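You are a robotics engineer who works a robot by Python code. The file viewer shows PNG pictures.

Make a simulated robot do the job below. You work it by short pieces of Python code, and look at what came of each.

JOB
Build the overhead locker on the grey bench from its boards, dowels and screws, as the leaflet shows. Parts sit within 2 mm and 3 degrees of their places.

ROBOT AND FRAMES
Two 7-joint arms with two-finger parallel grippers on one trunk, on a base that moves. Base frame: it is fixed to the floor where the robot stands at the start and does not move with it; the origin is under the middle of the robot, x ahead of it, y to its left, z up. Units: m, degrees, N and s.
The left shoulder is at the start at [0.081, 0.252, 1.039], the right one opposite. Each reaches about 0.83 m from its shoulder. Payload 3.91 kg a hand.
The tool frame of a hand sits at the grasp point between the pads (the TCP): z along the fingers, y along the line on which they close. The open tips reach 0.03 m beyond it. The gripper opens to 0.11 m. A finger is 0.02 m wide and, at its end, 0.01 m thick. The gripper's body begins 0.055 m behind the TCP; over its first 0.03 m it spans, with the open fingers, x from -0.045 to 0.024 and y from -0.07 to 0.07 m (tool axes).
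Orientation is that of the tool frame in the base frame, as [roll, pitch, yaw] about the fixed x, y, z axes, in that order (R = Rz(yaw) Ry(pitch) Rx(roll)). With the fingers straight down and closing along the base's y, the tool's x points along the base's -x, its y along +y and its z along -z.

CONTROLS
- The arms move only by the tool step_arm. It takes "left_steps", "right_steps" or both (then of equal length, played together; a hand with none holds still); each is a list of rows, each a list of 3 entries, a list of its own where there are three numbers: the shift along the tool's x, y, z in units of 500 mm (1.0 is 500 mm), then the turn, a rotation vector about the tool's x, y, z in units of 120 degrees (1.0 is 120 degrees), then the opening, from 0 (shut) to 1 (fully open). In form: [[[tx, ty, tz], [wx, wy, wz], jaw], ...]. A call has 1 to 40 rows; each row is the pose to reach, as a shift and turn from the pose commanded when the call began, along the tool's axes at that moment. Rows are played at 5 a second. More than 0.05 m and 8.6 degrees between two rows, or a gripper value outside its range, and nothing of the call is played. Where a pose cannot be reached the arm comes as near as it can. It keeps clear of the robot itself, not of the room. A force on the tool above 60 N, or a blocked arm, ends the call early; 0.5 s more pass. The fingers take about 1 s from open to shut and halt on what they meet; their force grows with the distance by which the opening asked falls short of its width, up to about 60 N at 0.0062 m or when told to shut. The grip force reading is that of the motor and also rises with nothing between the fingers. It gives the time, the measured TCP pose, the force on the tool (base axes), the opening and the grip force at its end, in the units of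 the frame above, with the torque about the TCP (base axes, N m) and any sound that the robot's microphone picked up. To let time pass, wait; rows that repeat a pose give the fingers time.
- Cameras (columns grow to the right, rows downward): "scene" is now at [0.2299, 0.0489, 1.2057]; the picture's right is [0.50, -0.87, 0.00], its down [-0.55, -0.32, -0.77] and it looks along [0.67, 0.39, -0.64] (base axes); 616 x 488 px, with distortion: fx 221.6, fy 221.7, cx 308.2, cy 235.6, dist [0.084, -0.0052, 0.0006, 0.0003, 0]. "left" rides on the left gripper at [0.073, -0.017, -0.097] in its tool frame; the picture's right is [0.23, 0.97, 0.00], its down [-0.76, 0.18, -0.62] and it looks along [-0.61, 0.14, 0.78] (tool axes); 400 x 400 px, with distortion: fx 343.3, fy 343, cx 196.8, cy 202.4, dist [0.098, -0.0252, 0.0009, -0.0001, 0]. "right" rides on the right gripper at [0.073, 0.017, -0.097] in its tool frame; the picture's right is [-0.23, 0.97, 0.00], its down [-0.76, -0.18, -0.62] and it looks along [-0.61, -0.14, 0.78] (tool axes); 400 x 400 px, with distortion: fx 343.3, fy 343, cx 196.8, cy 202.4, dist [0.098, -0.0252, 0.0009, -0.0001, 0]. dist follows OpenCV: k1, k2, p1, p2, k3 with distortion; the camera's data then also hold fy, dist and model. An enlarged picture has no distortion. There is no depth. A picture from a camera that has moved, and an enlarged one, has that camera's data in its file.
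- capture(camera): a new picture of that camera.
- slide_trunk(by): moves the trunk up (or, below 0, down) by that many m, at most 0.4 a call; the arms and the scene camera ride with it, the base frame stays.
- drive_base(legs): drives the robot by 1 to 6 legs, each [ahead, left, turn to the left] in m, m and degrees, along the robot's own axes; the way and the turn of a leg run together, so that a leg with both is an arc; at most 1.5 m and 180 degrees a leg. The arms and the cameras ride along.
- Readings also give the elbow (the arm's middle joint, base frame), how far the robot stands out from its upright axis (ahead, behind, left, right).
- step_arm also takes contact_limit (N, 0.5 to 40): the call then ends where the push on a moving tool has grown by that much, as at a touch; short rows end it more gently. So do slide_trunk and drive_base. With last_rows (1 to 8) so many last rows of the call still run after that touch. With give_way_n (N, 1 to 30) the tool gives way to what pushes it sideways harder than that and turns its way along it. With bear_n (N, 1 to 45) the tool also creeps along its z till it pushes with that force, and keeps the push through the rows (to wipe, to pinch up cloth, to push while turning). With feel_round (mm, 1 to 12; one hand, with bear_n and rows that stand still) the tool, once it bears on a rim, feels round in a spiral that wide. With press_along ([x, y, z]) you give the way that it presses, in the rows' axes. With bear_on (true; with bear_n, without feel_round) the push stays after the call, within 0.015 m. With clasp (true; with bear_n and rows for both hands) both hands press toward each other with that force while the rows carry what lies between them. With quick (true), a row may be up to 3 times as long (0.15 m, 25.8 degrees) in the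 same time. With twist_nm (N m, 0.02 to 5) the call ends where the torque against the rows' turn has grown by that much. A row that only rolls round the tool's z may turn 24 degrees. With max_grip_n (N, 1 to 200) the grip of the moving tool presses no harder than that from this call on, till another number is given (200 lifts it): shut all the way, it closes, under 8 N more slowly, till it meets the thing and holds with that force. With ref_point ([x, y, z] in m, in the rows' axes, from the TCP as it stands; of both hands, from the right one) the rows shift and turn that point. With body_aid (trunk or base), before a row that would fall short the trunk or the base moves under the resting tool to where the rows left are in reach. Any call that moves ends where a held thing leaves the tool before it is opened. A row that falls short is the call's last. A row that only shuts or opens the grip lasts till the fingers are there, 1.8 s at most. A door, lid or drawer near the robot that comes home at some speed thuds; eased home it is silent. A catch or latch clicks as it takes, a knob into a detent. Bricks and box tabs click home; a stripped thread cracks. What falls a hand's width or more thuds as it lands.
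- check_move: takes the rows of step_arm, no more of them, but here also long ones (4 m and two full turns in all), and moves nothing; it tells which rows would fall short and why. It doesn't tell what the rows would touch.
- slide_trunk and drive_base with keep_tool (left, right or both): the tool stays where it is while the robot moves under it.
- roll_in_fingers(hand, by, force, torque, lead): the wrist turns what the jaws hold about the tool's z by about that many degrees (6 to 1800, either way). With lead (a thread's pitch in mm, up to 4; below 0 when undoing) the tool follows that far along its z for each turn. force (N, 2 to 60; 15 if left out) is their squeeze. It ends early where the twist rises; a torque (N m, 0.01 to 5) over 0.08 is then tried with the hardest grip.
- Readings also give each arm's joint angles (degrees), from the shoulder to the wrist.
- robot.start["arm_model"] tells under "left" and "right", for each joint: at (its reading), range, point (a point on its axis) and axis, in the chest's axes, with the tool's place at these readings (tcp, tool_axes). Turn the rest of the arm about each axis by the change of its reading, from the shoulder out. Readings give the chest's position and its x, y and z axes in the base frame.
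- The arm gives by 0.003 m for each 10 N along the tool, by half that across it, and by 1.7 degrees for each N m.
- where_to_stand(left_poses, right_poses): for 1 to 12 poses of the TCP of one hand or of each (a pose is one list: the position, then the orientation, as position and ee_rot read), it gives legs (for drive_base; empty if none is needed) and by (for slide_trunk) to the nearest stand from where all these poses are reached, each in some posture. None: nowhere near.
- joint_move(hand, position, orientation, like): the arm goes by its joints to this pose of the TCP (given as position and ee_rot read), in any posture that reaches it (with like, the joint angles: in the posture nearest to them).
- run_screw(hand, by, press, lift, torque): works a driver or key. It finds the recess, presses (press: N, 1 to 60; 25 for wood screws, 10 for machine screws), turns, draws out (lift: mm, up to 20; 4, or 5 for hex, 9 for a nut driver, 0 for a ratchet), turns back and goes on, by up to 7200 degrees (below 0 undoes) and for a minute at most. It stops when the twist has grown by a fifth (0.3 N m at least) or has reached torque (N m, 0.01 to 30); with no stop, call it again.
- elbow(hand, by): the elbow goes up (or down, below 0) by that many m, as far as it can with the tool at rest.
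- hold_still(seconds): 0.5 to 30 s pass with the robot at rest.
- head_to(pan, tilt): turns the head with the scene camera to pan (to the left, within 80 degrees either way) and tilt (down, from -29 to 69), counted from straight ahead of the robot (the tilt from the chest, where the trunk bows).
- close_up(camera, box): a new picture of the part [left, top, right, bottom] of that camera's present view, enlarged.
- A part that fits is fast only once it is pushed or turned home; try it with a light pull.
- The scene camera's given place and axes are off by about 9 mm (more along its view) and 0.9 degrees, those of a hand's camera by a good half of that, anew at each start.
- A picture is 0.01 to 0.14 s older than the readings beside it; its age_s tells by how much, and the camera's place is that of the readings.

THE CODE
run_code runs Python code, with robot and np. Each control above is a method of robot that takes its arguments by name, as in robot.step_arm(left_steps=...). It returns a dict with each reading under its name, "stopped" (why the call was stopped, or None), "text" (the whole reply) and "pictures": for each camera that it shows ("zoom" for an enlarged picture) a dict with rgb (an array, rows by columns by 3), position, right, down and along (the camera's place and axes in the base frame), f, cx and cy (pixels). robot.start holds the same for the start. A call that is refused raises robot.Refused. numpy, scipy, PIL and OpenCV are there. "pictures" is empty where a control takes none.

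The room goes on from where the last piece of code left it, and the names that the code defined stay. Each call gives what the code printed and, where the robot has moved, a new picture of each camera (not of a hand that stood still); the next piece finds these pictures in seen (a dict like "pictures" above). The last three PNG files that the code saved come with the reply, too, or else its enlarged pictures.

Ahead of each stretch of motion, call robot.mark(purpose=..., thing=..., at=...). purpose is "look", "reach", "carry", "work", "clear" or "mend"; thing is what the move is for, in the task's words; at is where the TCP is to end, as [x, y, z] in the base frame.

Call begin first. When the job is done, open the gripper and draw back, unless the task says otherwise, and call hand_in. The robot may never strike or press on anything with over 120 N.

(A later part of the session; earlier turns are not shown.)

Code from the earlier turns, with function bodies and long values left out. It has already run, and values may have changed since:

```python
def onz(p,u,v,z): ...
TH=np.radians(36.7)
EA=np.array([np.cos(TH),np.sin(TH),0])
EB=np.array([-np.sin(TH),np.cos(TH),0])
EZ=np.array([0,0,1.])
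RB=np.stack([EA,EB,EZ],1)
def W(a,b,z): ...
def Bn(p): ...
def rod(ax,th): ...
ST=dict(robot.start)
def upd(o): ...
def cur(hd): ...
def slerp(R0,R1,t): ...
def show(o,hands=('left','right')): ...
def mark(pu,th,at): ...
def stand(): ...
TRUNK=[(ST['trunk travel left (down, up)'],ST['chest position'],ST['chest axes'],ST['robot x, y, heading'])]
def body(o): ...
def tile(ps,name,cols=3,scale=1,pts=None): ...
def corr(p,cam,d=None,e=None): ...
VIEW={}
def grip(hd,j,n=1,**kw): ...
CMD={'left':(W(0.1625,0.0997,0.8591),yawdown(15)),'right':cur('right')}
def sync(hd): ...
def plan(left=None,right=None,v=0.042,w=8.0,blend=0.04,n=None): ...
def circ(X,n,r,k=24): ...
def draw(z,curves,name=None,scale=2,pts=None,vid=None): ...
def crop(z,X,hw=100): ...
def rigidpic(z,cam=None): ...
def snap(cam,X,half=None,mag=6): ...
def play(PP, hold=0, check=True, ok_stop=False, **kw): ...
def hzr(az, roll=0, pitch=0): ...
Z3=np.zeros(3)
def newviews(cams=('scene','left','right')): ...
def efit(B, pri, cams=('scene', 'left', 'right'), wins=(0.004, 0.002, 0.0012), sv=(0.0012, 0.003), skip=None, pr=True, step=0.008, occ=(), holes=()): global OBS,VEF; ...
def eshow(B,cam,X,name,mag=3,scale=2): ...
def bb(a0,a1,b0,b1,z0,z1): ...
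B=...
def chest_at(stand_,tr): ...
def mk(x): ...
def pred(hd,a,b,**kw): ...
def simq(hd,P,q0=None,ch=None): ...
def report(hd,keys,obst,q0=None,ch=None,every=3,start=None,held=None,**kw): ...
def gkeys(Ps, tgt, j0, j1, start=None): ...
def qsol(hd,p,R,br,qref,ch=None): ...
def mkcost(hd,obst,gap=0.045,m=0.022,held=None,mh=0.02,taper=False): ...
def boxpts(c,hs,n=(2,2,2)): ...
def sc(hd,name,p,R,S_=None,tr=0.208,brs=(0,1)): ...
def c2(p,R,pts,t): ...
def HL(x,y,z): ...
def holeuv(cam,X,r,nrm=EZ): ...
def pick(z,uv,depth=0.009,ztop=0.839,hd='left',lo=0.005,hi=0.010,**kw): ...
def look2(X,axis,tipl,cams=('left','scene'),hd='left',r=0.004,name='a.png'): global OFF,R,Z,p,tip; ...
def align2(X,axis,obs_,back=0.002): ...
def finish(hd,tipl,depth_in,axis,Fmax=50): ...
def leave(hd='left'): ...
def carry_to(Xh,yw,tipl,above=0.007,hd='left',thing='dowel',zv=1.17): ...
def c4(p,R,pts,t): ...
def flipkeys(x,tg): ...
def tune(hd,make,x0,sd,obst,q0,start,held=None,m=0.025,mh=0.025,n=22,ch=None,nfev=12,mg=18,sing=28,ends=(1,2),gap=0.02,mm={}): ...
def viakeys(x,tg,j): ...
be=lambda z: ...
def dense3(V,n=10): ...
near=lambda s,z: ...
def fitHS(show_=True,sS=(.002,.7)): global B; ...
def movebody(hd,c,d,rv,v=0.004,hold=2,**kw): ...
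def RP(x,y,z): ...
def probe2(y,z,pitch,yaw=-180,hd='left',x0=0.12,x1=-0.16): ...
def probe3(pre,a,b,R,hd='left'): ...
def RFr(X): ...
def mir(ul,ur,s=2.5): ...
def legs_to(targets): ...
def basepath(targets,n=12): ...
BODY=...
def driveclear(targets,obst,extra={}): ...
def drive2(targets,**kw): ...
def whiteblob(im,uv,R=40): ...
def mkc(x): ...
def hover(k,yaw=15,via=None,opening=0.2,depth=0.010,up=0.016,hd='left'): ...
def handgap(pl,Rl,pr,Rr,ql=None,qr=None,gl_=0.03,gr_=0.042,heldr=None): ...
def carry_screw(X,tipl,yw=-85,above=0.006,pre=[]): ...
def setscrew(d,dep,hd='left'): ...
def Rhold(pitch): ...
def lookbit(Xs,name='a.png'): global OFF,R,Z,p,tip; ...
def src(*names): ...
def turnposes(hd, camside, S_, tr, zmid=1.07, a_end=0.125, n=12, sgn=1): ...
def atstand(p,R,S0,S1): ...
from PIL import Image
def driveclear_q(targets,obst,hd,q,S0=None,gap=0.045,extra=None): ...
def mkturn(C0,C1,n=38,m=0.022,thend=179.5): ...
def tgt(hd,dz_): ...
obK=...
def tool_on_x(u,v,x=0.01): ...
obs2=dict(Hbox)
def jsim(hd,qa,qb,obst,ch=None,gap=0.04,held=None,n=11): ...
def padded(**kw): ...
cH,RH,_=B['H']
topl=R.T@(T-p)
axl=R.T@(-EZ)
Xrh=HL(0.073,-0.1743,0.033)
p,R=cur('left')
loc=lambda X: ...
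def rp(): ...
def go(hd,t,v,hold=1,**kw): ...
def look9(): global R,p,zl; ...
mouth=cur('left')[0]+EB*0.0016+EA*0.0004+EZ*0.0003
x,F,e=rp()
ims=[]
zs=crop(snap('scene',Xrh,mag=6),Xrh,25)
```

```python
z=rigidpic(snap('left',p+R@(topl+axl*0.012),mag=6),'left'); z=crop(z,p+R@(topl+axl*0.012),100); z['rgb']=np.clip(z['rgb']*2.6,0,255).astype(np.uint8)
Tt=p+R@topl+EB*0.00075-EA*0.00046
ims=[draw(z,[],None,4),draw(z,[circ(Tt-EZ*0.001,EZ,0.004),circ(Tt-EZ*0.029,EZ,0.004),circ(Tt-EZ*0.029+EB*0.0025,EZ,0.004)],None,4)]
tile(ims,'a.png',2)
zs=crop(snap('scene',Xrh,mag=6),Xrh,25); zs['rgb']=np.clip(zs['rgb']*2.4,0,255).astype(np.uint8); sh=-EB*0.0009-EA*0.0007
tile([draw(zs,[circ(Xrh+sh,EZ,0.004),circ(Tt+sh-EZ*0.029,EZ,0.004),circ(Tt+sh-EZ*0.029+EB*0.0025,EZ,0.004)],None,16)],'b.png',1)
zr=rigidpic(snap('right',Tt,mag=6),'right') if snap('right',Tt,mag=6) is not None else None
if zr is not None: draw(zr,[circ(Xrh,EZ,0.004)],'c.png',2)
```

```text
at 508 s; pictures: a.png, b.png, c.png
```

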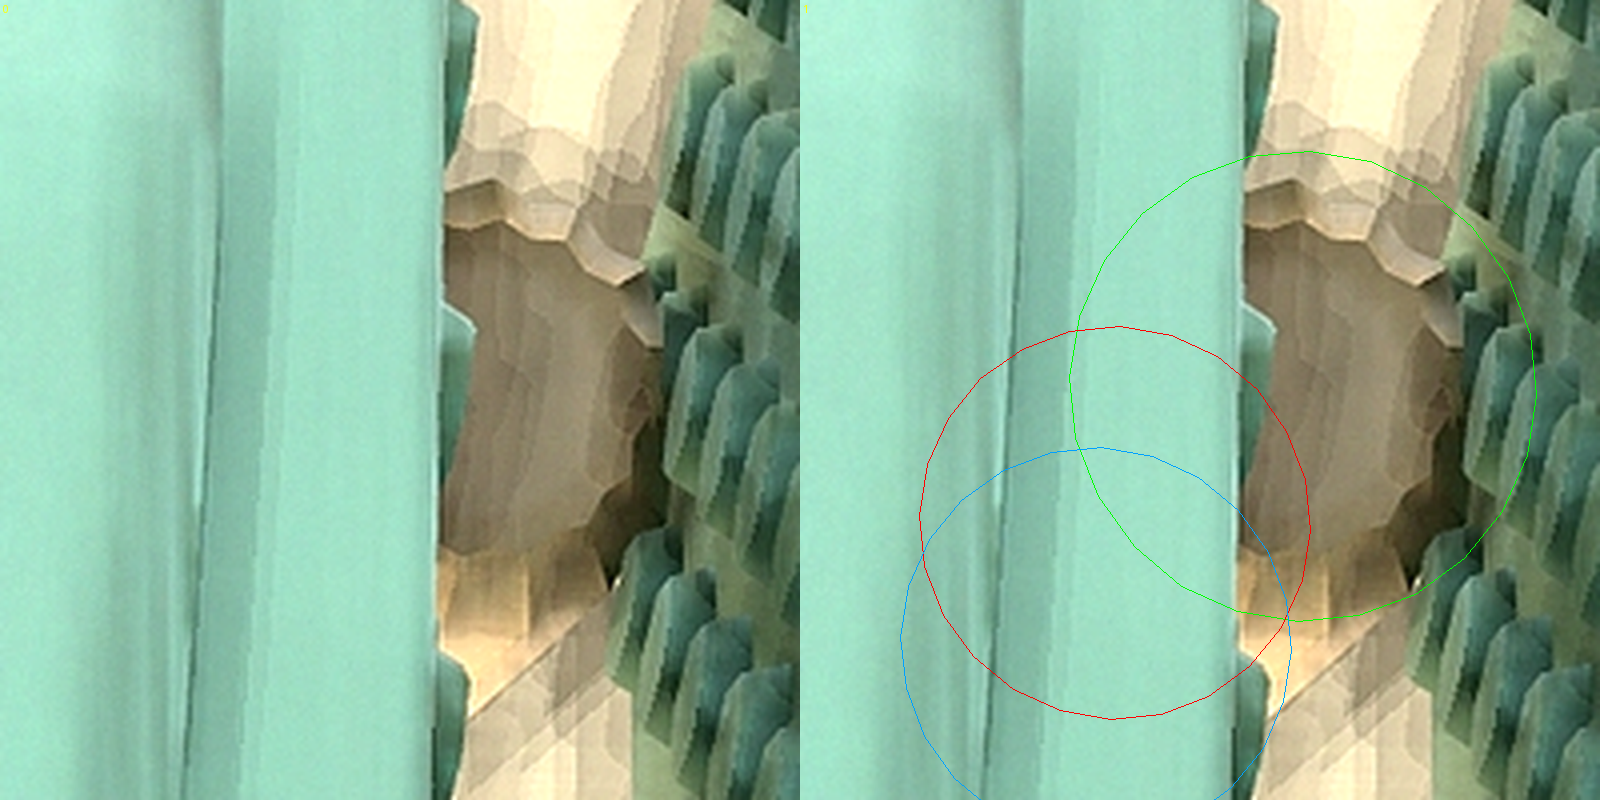

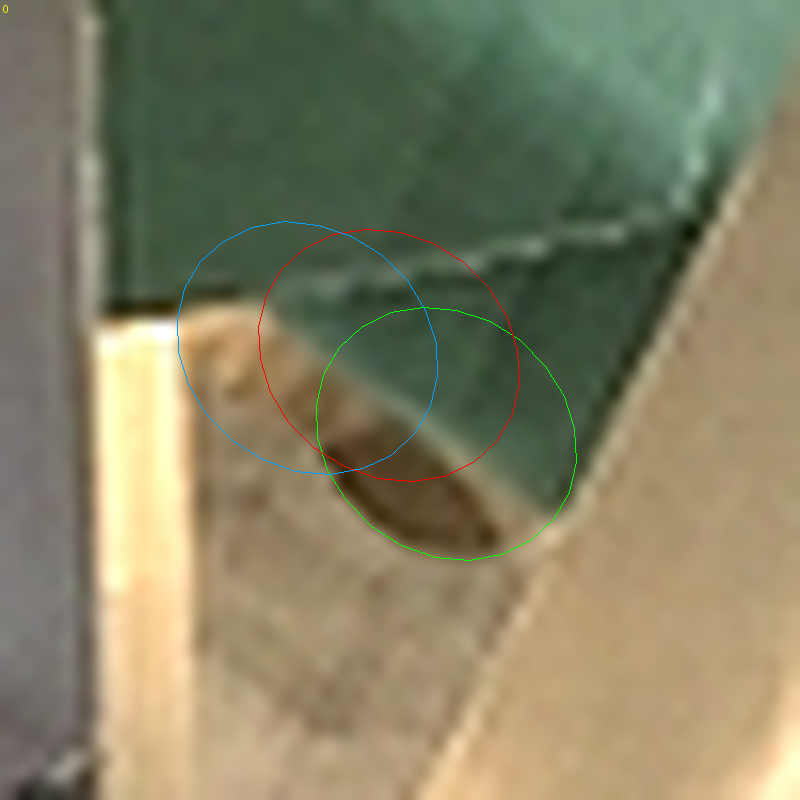

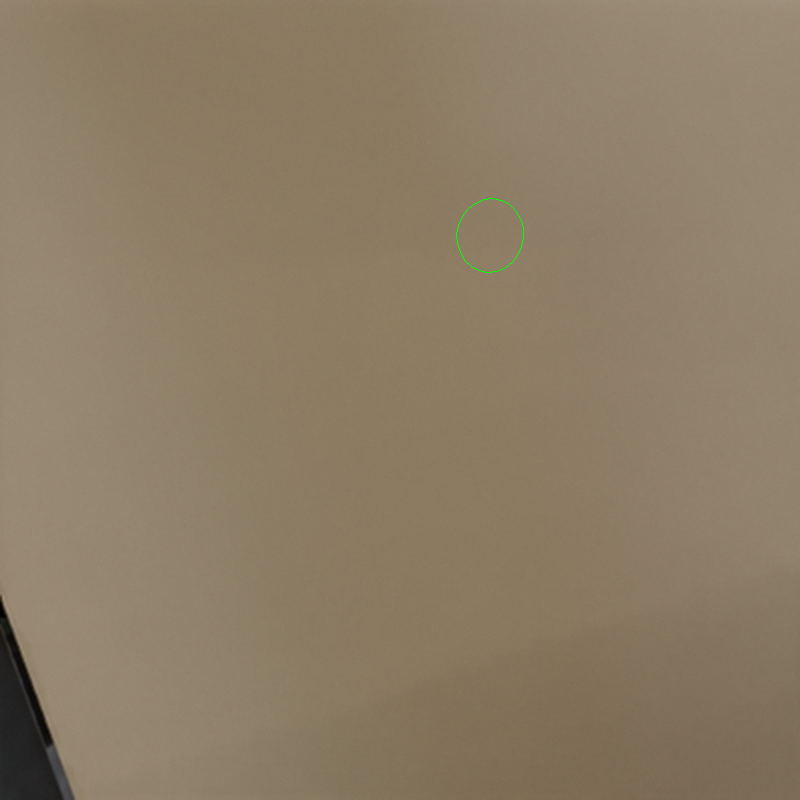

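```python
mark('mend','dowel leans in the fingers: set it upright over the hole',cur('left')[0])
topl=R.T@(Tt-p); tipw=Tt-EZ*0.030+EB*0.0023+EA*0.0002; tipl=R.T@(tipw-p); axl=(tipl-topl)/np.linalg.norm(tipl-topl)
aim=Xrh+RH[:,0]*0.0003-RH[:,2]*0.00045; print(((aim-tipw)@RB*1e3).round(1))
M=rod(EA,np.radians(-4.4)); Rn=M@CMD['left'][1]; pn=aim+EZ*0.002-(M@R)@tipl; err=p-CMD['left'][0]
o=play(plan(left=[(pn-err*0.5,Rn)],v=0.003,w=1.5),hold=2,check=False)
look9(); print('tip-aim',((p+R@tipl-aim)@RB*1e3).round(1),'axis',(R@axl@RB).round(3))
```

```text
[-2.  -4.1 -1.3]
t 509.9 stopped: None
left B [ 0.0865 -0.3603  0.8432] rpyB [-179.8  -44.5  -91.4] F [ 0.1 -0.8  0.7] T [ 0.01 -0.02  0.02] gap 0.0059 gf 60.0 q [28.0, 13.6, -48.0, 97.1, -131.7, 62.3, -35.7] elb [-0.076  0.028  0.953]
left joints allow a turn about the tool's z of: [230.0, -90.0]|stops so far: 1, the hardest at 118 N
 err mm [-0.1  1.1 -0.6] deg [-0.1  -0.05 -0.07]
model top [  73.88 -142.54   32.13]
tip-aim [-0.3  0.5  1.7] axis [ 0.005 -0.002 -1.   ]
at 510 s; pictures: scene, left, a.png
```

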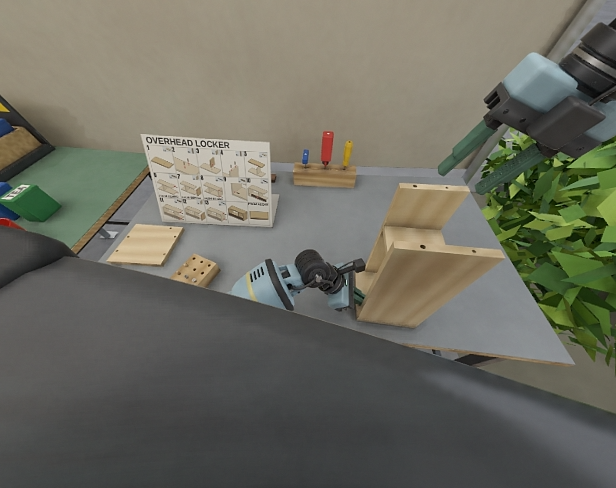

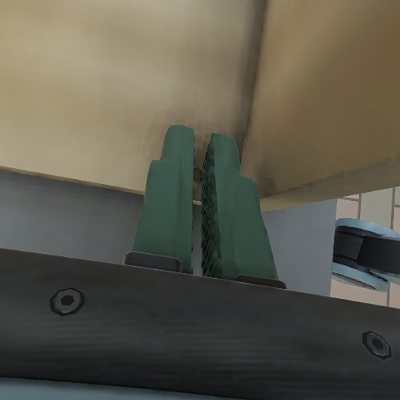

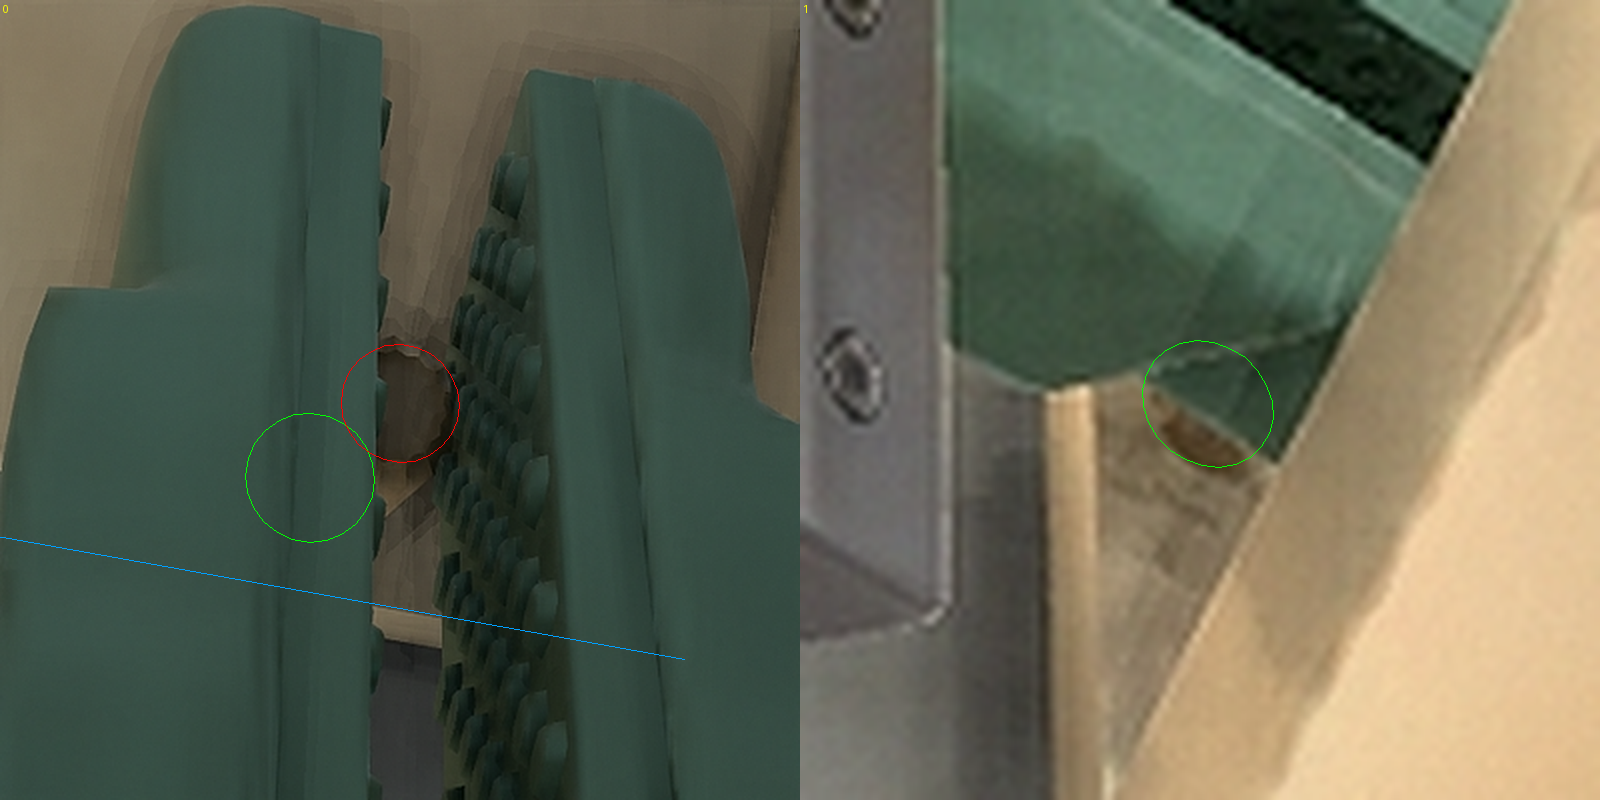

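```python
mark('work','press the dowel into the left side',cur('left')[0]-EZ*0.012)
mouth=cur('left')[0]+(aim-RH[:,0]*0.0003-(p+R@tipl))
go('left',CMD['left'][0]+EA*0.0006-EB*0.0003-EZ*0.0055,0.002); x,F,e=rp()
```

```text
in 2.2 mm lat [ 0.6 -1.   0. ] F [-0.6 -0.9  3.8] T [ 0.   -0.01  0.01] gap 0.0059
at 511 s; pictures: scene, left
```

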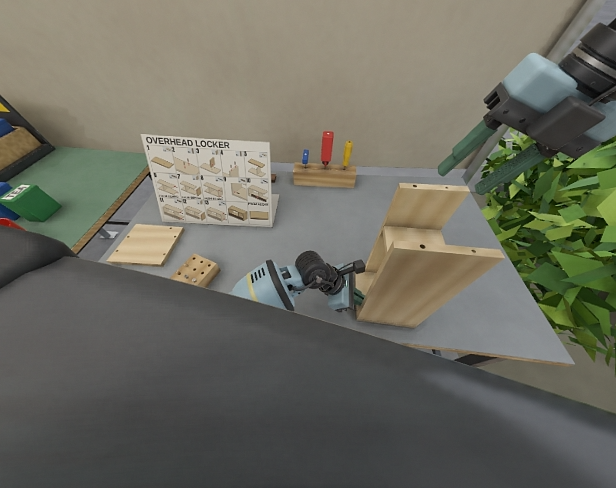

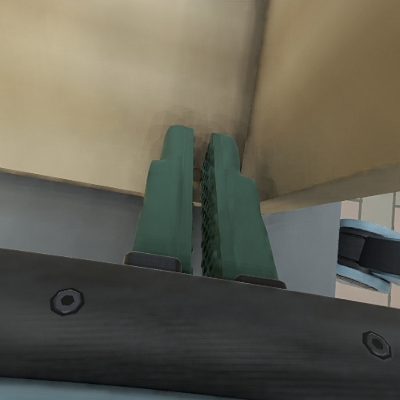

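```python
go('left',CMD['left'][0]+EB*0.0006-EA*0.0003-EZ*0.011,0.004); x,F,e=rp()
assert x>5e-3 and np.linalg.norm(F[:2])<8
go('left',CMD['left'][0]+F*[1,1,0]*0.00025-EZ*((0.0107-x)+(31-F[2])*0.00035),0.003); x,F,e=rp()
```

```text
in 7.7 mm lat [-0.4 -0.3  0. ] F [-3.3  1.1 15.5] T [-0.07  0.07 -0.03] gap 0.0059
  in 12.0 mm lat [0.2 0.7 0. ] F [-1.2  2.8 20.4] T [-0.17  0.04 -0.02] gap 0.0059
at 515 s; pictures: scene, left
```

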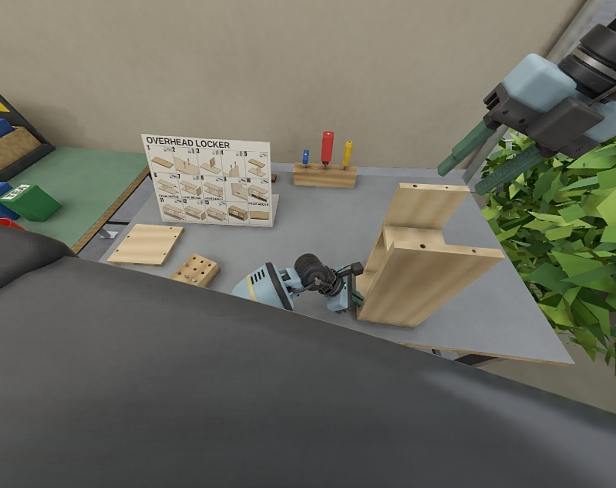

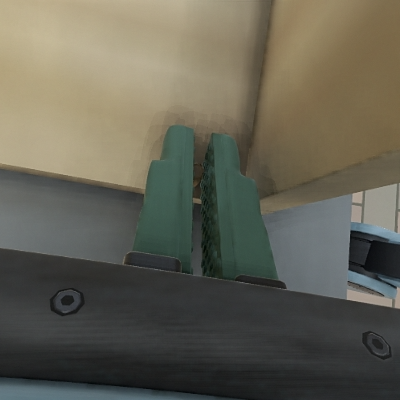

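```python
go('left',CMD['left'][0]+F*[1,1,0]*0.00025-EZ*0.0045,0.0025); x,F,e=rp()
look9()
```

```text
in 12.4 mm lat [0.2 0.8 0. ] F [-3.2  1.7 27.6] T [-0.27  0.12 -0.03] gap 0.006
model top [  73.46 -156.36   32.69]
at 515 s; pictures: scene, a.png
```

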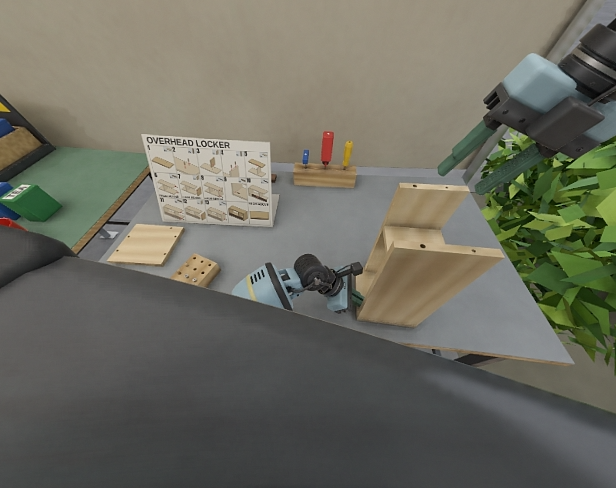

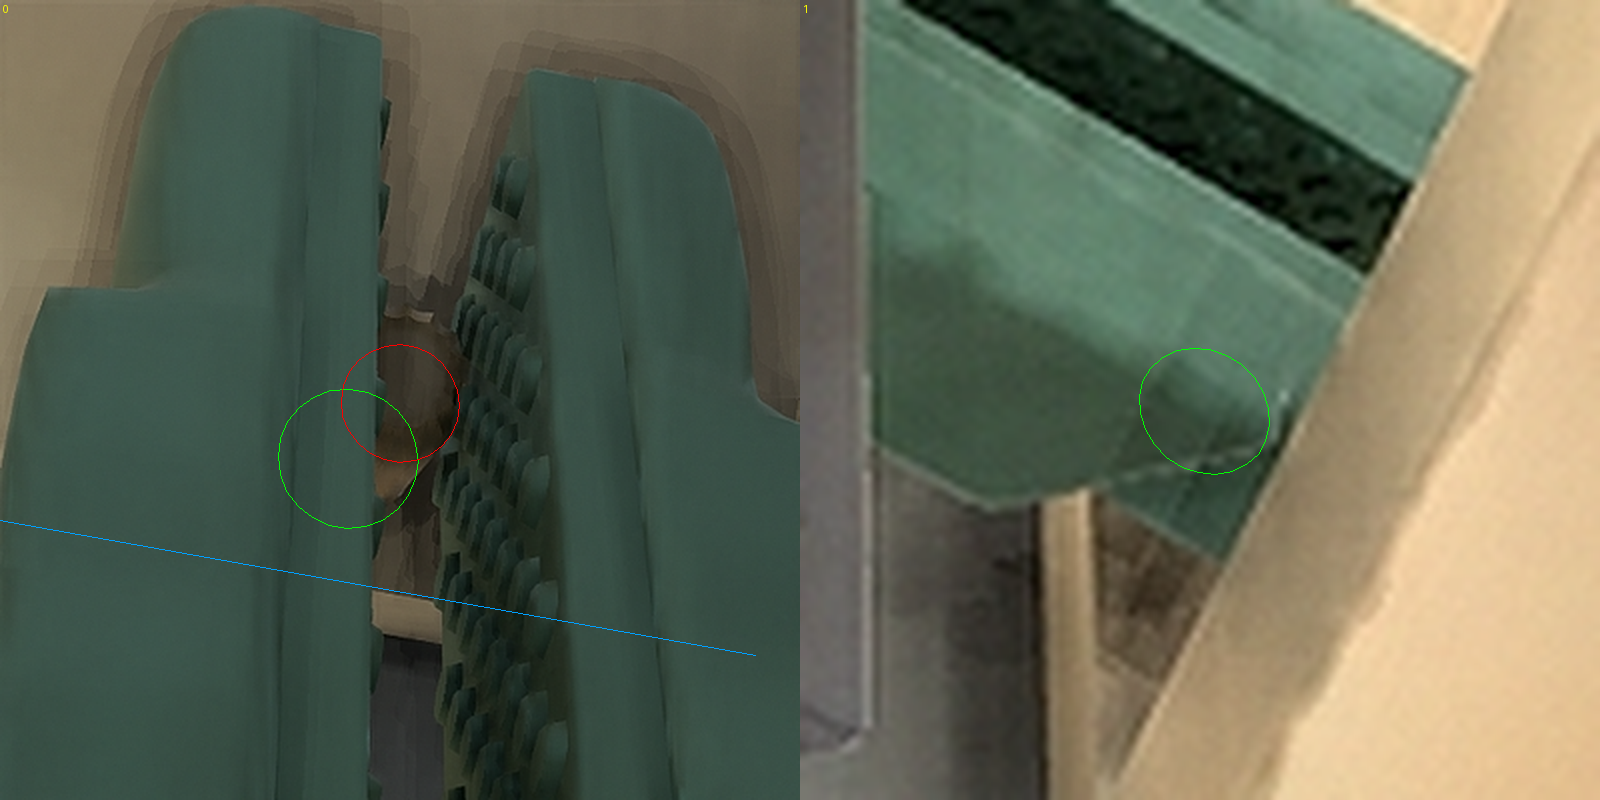

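```python
go('left',np.r_[(CMD['left'][0]*0.4+cur('left')[0]*0.6)[:2],cur('left')[0][2]+0.003],0.005); x,F,e=rp()
```

```text
in 12.0 mm lat [0.7 0.8 0. ] F [ 0.6 -3.7 -6.9] T [-0.06 -0.   -0.07] gap 0.0059
at 517 s; pictures: scene
```

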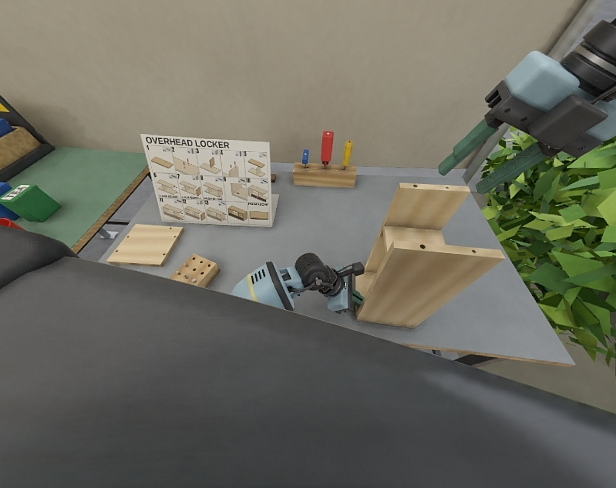

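```python
Sx=stand(); p,R=CMD['left']
def RF(x,y,z,S=None):
    S=stand() if S is None else S; return W(S[0],S[1],0)+RB@rod(EZ,np.radians(S[2]))@np.array([x,y,z])
def hzR(az,roll=0,pitch=0,S=None):
    S=stand() if S is None else S; return hzr(az+S[2],roll,pitch)
Rtl=hzR(-90,-90,0); print((RB.T@Rtl).round(2))
p0=cur('left')[0]
keysL=[(p0-R[:,2]*0.05+EZ*0.005,R,0.125,0.02),(RF(0.37,0.21,1.08),Rtl,0.4)]
QL=report('left',keysL,obs2,start=(p0,R,0.125))
SR=np.array([-0.146,-0.06,55.]); viaR=(-0.255,-0.17,25)
driveclear_q([viaR,SR],obs2,'left',QL[-1]); driveclear_q([viaR,SR],obs2,'right',np.array(ST['right_joint angles'])); driveclear([viaR,SR],{k:obs2[k] for k in('bench','p0')})
print(legs_to([viaR,SR]),legs_to([SR])); driveclear([SR],{k:obs2[k] for k in('bench','p0')})
```

```text
[[ 0.98 -0.   -0.18]
 [-0.18  0.   -0.98]
 [ 0.    1.    0.  ]]
   0 [28, 15, -48, 97, -131, 61, -37] elb [-0.08, 0.04, 0.95] tcp [0.09, -0.36, 0.84] 
   3 [27, 22, -39, 107, -116, 70, -29] elb [-0.07, 0.08, 0.96] tcp [0.09, -0.3, 0.9] 
   6 [25, 27, -28, 107, -96, 76, -19] elb [-0.08, 0.11, 0.97] tcp [0.11, -0.24, 0.95] 
   9 [23, 31, -18, 107, -78, 80, -6] elb [-0.08, 0.14, 0.98] tcp [0.12, -0.19, 1.0] 
   12 [20, 35, -8, 106, -63, 80, 10] elb [-0.1, 0.17, 0.99] tcp [0.13, -0.14, 1.05] 
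   15 [17, 37, -3, 107, -55, 78, 21] elb [-0.11, 0.18, 1.0] tcp [0.14, -0.11, 1.08] 
rows 16 margin 33.0 maxstep 7.0 maxerr 0.0 {'p0': (0.002, 0), 'p1': (0.041, 0), 'p3': (0.015, 0), 'bench': (0.031, 0)}
{}
{'p0': (0.071, [-0.18, -0.11, 42.5]), 'p2': (0.076, [-0.26, -0.23, -1.55])}
{('body', 'bench'): (0.021, [-0.15, -0.06, 55.0]), ('left', 'bench'): (0.024, [-0.26, -0.24, -7.45]), ('left', 'p0'): (0.019, [-0.26, -0.24, -7.45]), ('right', 'p0'): (0.071, [-0.18, -0.11, 42.5])}
[[0.021331666212144794, 0.07528222876415985, 35.400000000000006], [0.15598118214510295, 0.014364566525783678, 29.999999999999996]] [[0.19231422938202833, 0.13368476522538209, 65.4]]
{('body', 'bench'): (0.021, [-0.15, -0.06, 55.0]), ('body', 'p0'): (0.06, [-0.2, -0.2, 11.4]), ('left', 'bench'): (0.024, [-0.25, -0.24, -4.95]), ('left', 'p0'): (0.045, [-0.25, -0.24, -4.95]), ('right', 'p0'): (0.059, [-0.15, -0.12, 38.65])}
at 517 s; pictures: none, as the robot has not moved
```

```python
mark('clear','dowel in the left side',keysL[-1][0])
go('left',p0+EZ*0.0003,0.005,hold=0); o=grip('left',0.125); assert not o['stopped']
o=play(plan(left=keysL))
newviews(('scene',)); zs=crop(snap('scene',Xrh+EZ*0.01,mag=6),Xrh+EZ*0.01,50); sh=-EB*0.0003
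tile([draw(zs,[circ(Xrh,EZ,0.004),circ(Xrh+EZ*0.0195,EZ,0.003)],None,8)],'a.png',1)
```

```text
t 518.2 stopped: None
left B [ 0.087  -0.3614  0.8284] rpyB [-179.8  -44.4  -91.4] F [ 1.   0.3 -0.8] T [-0.   -0.02 -0.02] gap 0.0137 gf 0.2 q [27.8, 13.6, -48.7, 94.6, -131.1, 60.2, -37.4] elb [-0.081  0.033  0.954]
left joints allow a turn about the tool's z of: [230.0, -90.0]|stops so far: 1, the hardest at 118 N
t 521.7 stopped: None
left B [ 0.1338 -0.1057  1.0806] rpyB [ 90.2  -0.1 -10.4] F [-0.2 -0.1  0.4] T [-0.03 -0.    0.  ] gap 0.0438 gf 0.2 q [16.7, 37.3, -3.2, 107.1, -54.8, 77.2, 20.5] elb [-0.109  0.182  0.996]
left joints allow a turn about the tool's z of: [200.0, -190.0]|stops so far: 1, the hardest at 118 N
 err mm [-1.6  0.7  0.6] deg [ 0.18 -0.13  0.  ]
at 522 s; pictures: scene, left, a.png
```

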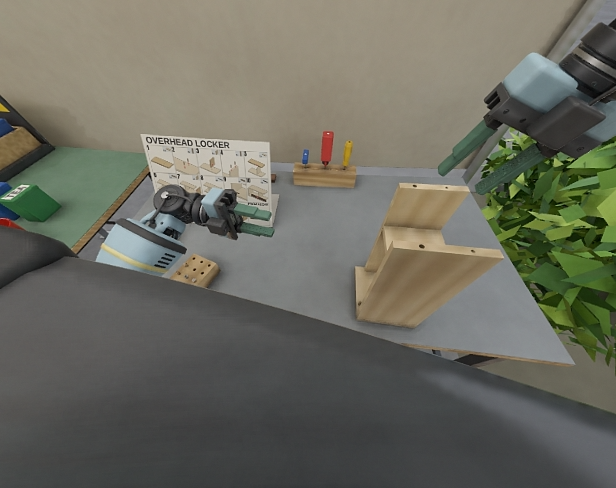

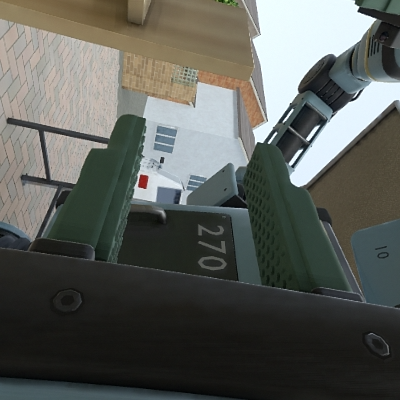

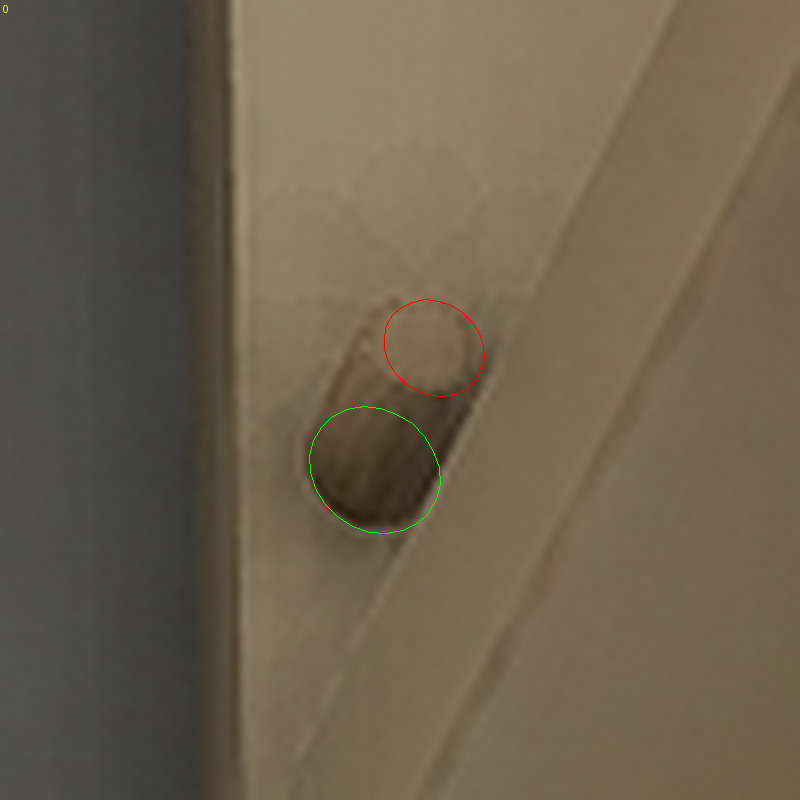

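```python
SR=np.array([-0.150,-0.06,55.])
mark('reach','rail',W(0.667,0.04,0.81))
o=drive2([SR]); o=upd(robot.head_to(pan=-45,tilt=30)); Sx=stand()
print(ST['stands out'])
```

```text
legs [[0.188, 0.135, 65.4]] None
stand [-0.1513 -0.0582 54.8   ] trunk [-0.509, 0.005] chestB [-0.1597 -0.0702  1.259 ] pitch 8.3 out [0.522, 0.28, 0.525, 0.519] head [15.0, 52.0]
[0.521, 0.28, 0.525, 0.519]
at 527 s; pictures: scene, right, left
```

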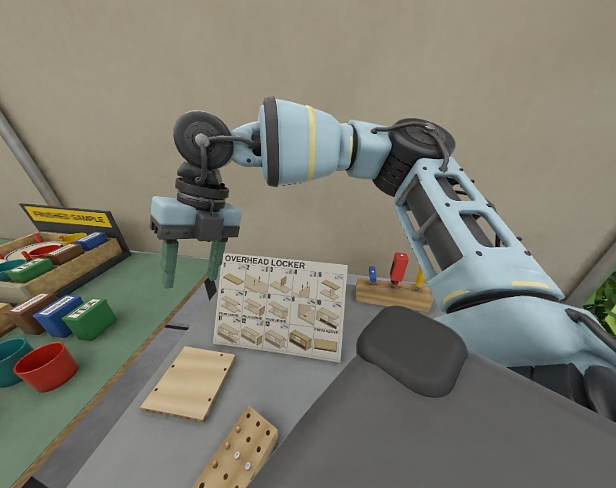

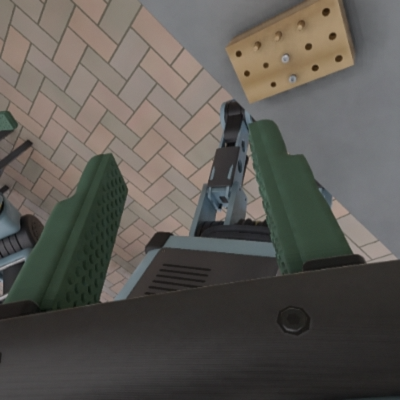

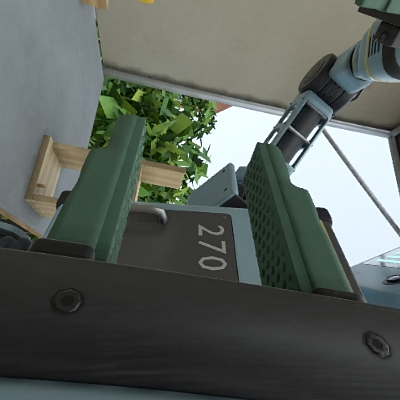

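```python
st=robot.start['pictures']; print(list(st))
Image.fromarray(st['scene']['rgb']).resize((1232,976),Image.LANCZOS).save('a.png')
zz=robot.close_up(camera='right',box=[140,40,340,240]); Image.fromarray(zz['pictures']['zoom']['rgb']).resize((800,800)).save('b.png')
print(np.round(BODY,3).tolist()[:60],len(BODY)); print([ (t[0],Bn([t[3][0],t[3][1],0]).round(3).tolist(),round(t[3][2]-np.degrees(TH),1)) for t in TRUNK])
```

```text
['scene', 'right', 'left']
[[-0.006, -0.15, 0.755], [0.005, -0.15, 0.7], [0.0, -0.155, 0.83], [0.08, -0.15, 0.95], [0.13, -0.17, 1.05], [0.165, -0.17, 1.14], [-0.006, -0.1, 0.755], [0.005, -0.1, 0.7], [0.0, -0.103, 0.83], [0.08, -0.1, 0.95], [0.13, -0.113, 1.05], [0.165, -0.113, 1.14], [-0.006, -0.05, 0.755], [0.005, -0.05, 0.7], [0.0, -0.052, 0.83], [0.08, -0.05, 0.95], [0.13, -0.057, 1.05], [0.165, -0.057, 1.14], [-0.006, 0.0, 0.755], [0.005, 0.0, 0.7], [0.0, 0.0, 0.83], [0.08, 0.0, 0.95], [0.13, 0.0, 1.05], [0.165, 0.0, 1.14], [-0.006, 0.05, 0.755], [0.005, 0.05, 0.7], [0.0, 0.052, 0.83], [0.08, 0.05, 0.95], [0.13, 0.057, 1.05], [0.165, 0.057, 1.14], [-0.006, 0.1, 0.755], [0.005, 0.1, 0.7], [0.0, 0.103, 0.83], [0.08, 0.1, 0.95], [0.13, 0.113, 1.05], [0.165, 0.113, 1.14], [-0.006, 0.15, 0.755], [0.005, 0.15, 0.7], [0.0, 0.155, 0.83], [0.08, 0.15, 0.95], [0.13, 0.17, 1.05], [0.165, 0.17, 1.14], [-0.25, -0.17, 1.0], [-0.25, -0.17, 1.14], [-0.25, 0.17, 1.0], [-0.25, 0.17, 1.14], [-0.1, -0.17, 1.0], [-0.1, -0.17, 1.14], [-0.1, 0.17, 1.0], [-0.1, 0.17, 1.14], [0.0, -0.17, 1.0], [0.0, -0.17, 1.14], [0.0, 0.17, 1.0], [0.0, 0.17, 1.14], [0.08, -0.17, 1.0], [0.08, -0.17, 1.14], [0.08, 0.17, 1.0], [0.08, 0.17, 1.14]] 58
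[([-0.3, 0.214], [-0.387, -0.001, 0.0], np.float64(-36.9)), ([-0.3, 0.214], [-0.303, -0.286, 0.0], np.float64(-0.5)), ([-0.4, 0.114], [-0.303, -0.286, 0.0], np.float64(-0.5)), ([-0.4, 0.114], [-0.284, -0.396, 0.0], np.float64(0.1)), ([-0.403, 0.111], [-0.127, -0.466, 0.0], np.float64(0.3)), ([-0.405, 0.109], [-0.294, -0.439, 0.0], np.float64(-0.1)), ([-0.407, 0.107], [-0.162, -0.447, 0.0], np.float64(0.4)), ([-0.406, 0.108], [-0.32, -0.451, 0.0], np.float64(0.2)), ([-0.508, 0.006], [-0.32, -0.451, 0.0], np.float64(0.2)), ([-0.508, 0.006], [-0.145, -0.087, 0.0], np.float64(55.3)), ([-0.51, 0.004], [-0.26, -0.447, 0.0], np.float64(0.1)), ([-0.508, 0.006], [-0.14, -0.094, 0.0], np.float64(54.6)), ([-0.509, 0.006], [-0.269, -0.433, 0.0], np.float64(1.2)), ([-0.509, 0.005], [-0.266, -0.246, 0.0], np.float64(-10.4)), ([-0.509, 0.005], [-0.151, -0.058, 0.0], np.float64(54.8))]
at 527 s; pictures: a.png, b.png
```

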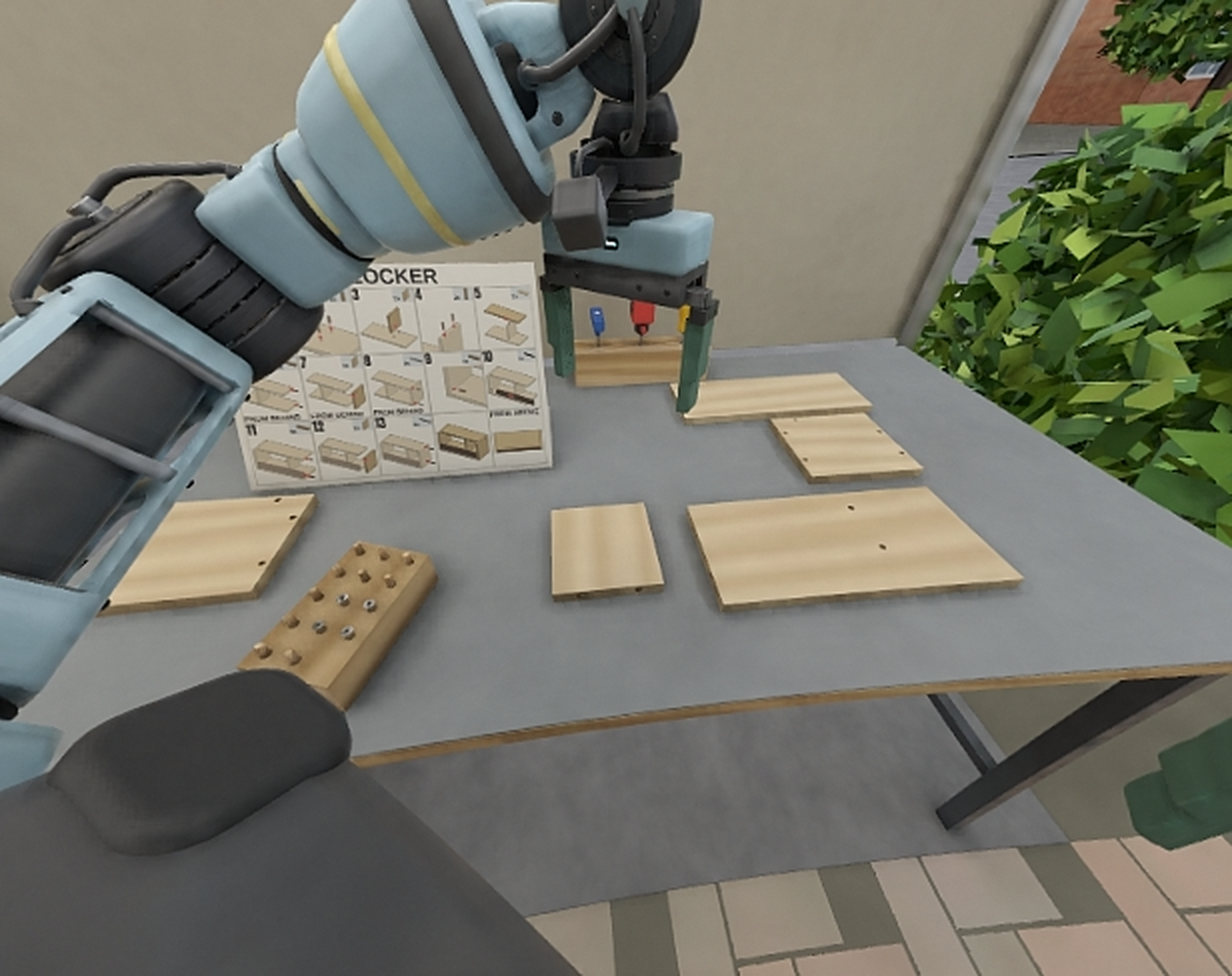

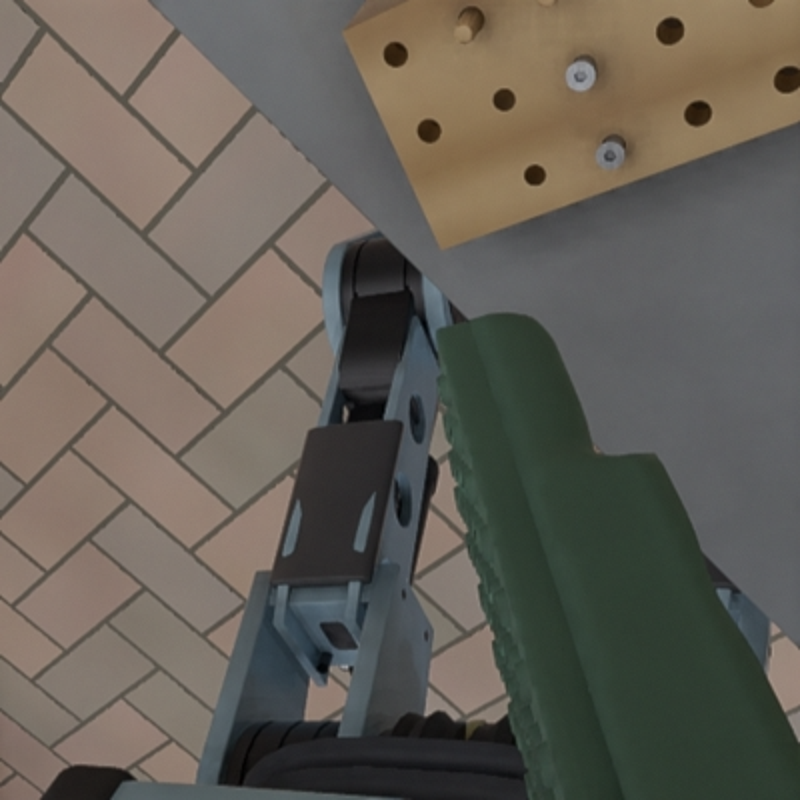

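```python
TRr=0.11; chR=chest_at(Sx,TRr); pr,Rr=cur('right'); st0=(pr-EZ*(0.209-TRr),Rr)
q_low=qsol('right',st0[0],st0[1],1,np.array(ST['right_joint angles']),chR); print(q_low.round())
obK['L']=bb(0.04,0.215,-0.525,-0.36,0.78,1.145)
for pit,bg in((72,0.035),(65,0.05)):
    Rp=hzr(90,0,pit); gp=W(0.667,bg,0.783)-Rp[:,2]*0.027
    keys=[(W(0.50,0.10,1.16),slerp(Rr,Rp,0.7),0.65,0.1),(W(0.65,bg+0.01,1.0),Rp,0.7,0.08),(gp+EZ*0.06,Rp,0.7,0.02),(gp,Rp,0.7)]
    print(pit,bg); Q=report('right',keys,obK,q0=q_low,ch=chR,start=st0+(0.5,),every=3)
```

```text
[147.  45. -97. 112. -55.  78.  68.]
72 0.035
   0 [147, 46, -97, 112, -56, 79, 66] elb [0.39, -0.11, 1.28] tcp [0.21, 0.21, 1.15] 
   3 [147, 57, -97, 108, -60, 88, 45] elb [0.41, -0.16, 1.25] tcp [0.31, 0.17, 1.15] 
   6 [147, 65, -98, 97, -66, 96, 17] elb [0.41, -0.2, 1.23] tcp [0.42, 0.13, 1.16] 
   9 [142, 70, -99, 84, -74, 94, -11] elb [0.41, -0.22, 1.21] tcp [0.53, 0.09, 1.12] 
   12 [133, 72, -102, 71, -75, 82, -34] elb [0.41, -0.23, 1.18] tcp [0.62, 0.06, 1.03] 
   15 [119, 69, -105, 59, -69, 69, -51] elb [0.42, -0.21, 1.15] tcp [0.66, 0.03, 0.92] 
   18 [104, 63, -105, 47, -59, 58, -61] elb [0.42, -0.18, 1.11] tcp [0.67, 0.03, 0.82] 
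   19 [102, 63, -105, 46, -58, 58, -62] elb [0.42, -0.18, 1.1] tcp [0.67, 0.03, 0.81] 
rows 20 margin 19.0 maxstep 10.0 maxerr 0.0 {'leaf': (0.036, 19), 'key': (0.049, 19), 'foot': (0.048, 19), 'wall': (0.059, 17)}
65 0.05
   0 [147, 46, -97, 112, -56, 79, 66] elb [0.39, -0.11, 1.28] tcp [0.21, 0.21, 1.15] 
   3 [147, 58, -97, 109, -61, 87, 45] elb [0.41, -0.17, 1.25] tcp [0.31, 0.17, 1.15] 
   6 [147, 67, -97, 99, -67, 92, 17] elb [0.41, -0.21, 1.23] tcp [0.42, 0.13, 1.16] 
   9 [142, 73, -99, 86, -73, 89, -11] elb [0.41, -0.24, 1.2] tcp [0.53, 0.09, 1.12] 
   12 [132, 73, -102, 72, -72, 77, -36] elb [0.41, -0.24, 1.18] tcp [0.62, 0.07, 1.03] 
   15 [117, 70, -104, 59, -63, 64, -54] elb [0.42, -0.22, 1.15] tcp [0.66, 0.05, 0.92] 
   18 [101, 64, -103, 47, -52, 55, -67] elb [0.42, -0.19, 1.1] tcp [0.67, 0.04, 0.82] 
   19 [100, 63, -103, 46, -51, 54, -68] elb [0.42, -0.18, 1.1] tcp [0.67, 0.04, 0.81] 
rows 20 margin 23.0 maxstep 10.0 maxerr 0.0 {'leaf': (0.039, 9), 'key': (0.038, 19), 'foot': (0.048, 19), 'wall': (0.059, 17)}
at 527 s; pictures: none, as the robot has not moved
```

```python
o=upd(robot.slide_trunk(by=-0.10)); body(o); show(o); assert not o['stopped']; sync('left'); sync('right')
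pr,Rr=cur('right'); Rp=hzr(90,0,70); gp=W(0.667,0.04,0.783)-Rp[:,2]*0.027
keys=[(W(0.50,0.10,1.16),slerp(Rr,Rp,0.7),0.65,0.1),(W(0.65,0.05,1.0),Rp,0.7,0.08),(gp+EZ*0.075,Rp,0.7)]
Q=report('right',keys,obK,every=0)
o=play(plan(right=keys),hold=1)
```

```text
stand [-0.1513 -0.0581 54.8   ] trunk [-0.409, 0.105] chestB [-0.1273 -0.0263  1.1545] pitch 25.9 out [0.521, 0.287, 0.593, 0.533] head [-44.9, 30.1]
t 528.8 stopped: None
left B [-0.1134  0.3623  0.9814] rpyB [90.4  0.  55.1] F [-0.9  0.3 -0.8] T [0.01 0.02 0.01] gap 0.0438 gf 0.2 q [24.1, 52.1, -5.6, 118.5, -43.0, 64.6, 12.9] elb [-0.523  0.302  0.942]
right B [0.1993 0.2077 1.1482] rpyB [-160.1    0.3   53.8] F [-0.1  0.4  0.8] T [-0.    0.01  0.  ] gap 0.0548 gf 0.1 q [125.0, 43.3, -67.9, 112.7, -66.7, 93.6, 76.9] elb [ 0.406 -0.067  1.199]
stops so far: 1, the hardest at 118 N
rows 18 margin 9.0 maxstep 11.0 maxerr 0.0 {'leaf': (0.037, 8), 'wall': (0.059, 17)}
t 532.9 stopped: None
right B [0.6659 0.0313 0.8815] rpyB [-179.8  -19.6   90.3] F [0.6 0.1 0.1] T [-0.01  0.01  0.01] gap 0.0765 gf 0.1 q [93.1, 68.1, -70.2, 54.7, -80.0, 71.8, -53.2] elb [ 0.416 -0.206  1.098]
right joints allow a turn about the tool's z of: [220.0, -120.0]|stops so far: 1, the hardest at 118 N
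 err mm [-1.1  0.5 -1.9] deg [-0.4   0.19  0.37]
at 533 s; pictures: scene, right, left
```

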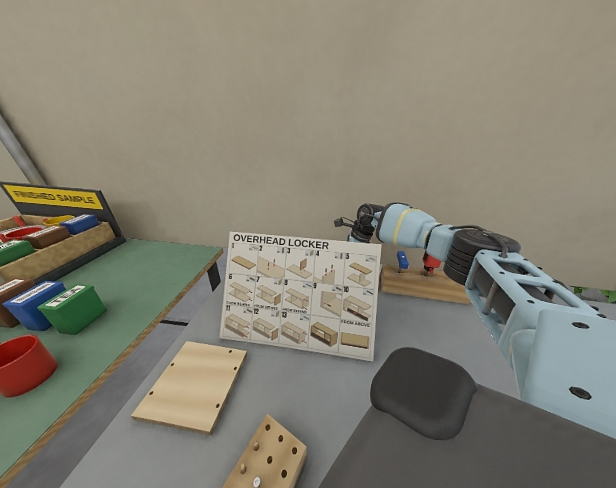

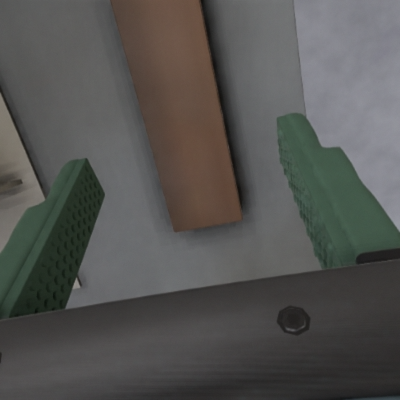

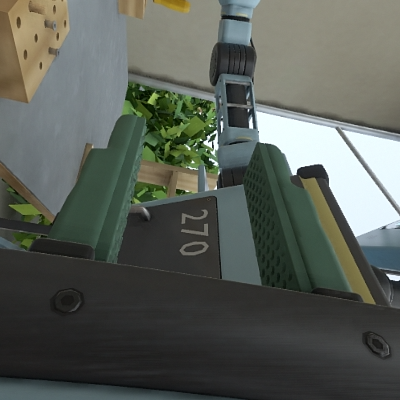

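```python
hsR=np.array([0.007,0.1743,0.025]); newviews(('right',))
v=corr(VIEW['right'],'right'); pts_=[Bn(onz(v,*uv,0.793)).round(4).tolist() for uv in [(175,232),(241,220),(112,0),(200,0)]]; print(pts_)
c0=(W(*pts_[0])+W(*pts_[1]))/2; dirv=(W(*pts_[2])+W(*pts_[3]))/2-c0; dirv/=np.linalg.norm(dirv)
B['RL']=(c0+dirv*0.1743-EZ*0.007,np.column_stack([EZ,dirv,np.cross(EZ,dirv)]),[(Z3,hsR)])
Bx=efit({'RL':B['RL']},{'RL':([.004,.002,.0005],[.1,.1,1.5])},cams=('right',),wins=(0.003,0.0016,0.001)); B.update(Bx)
eshow(Bx,'right',None,'a.png',1,2)
```

```text
[[0.6401, -0.0146, 0.793], [0.683, -0.014, 0.793], [0.6383, 0.118, 0.793], [0.6825, 0.1082, 0.793]]
RL moved [ 1.2 -0.3  0. ] [ 0.   -0.    0.34] -> [0.6612 0.1597 0.786 ] [ 160.02  -90.   -159.16] sd [1.48 1.27 0.5 ]
n {'right': 21} med res mm 0.03 grow 0.01 {'right': ([-0.1, 0.1, -0.0], [0.01, 0.01, -0.0])}
at 533 s; pictures: a.png
```

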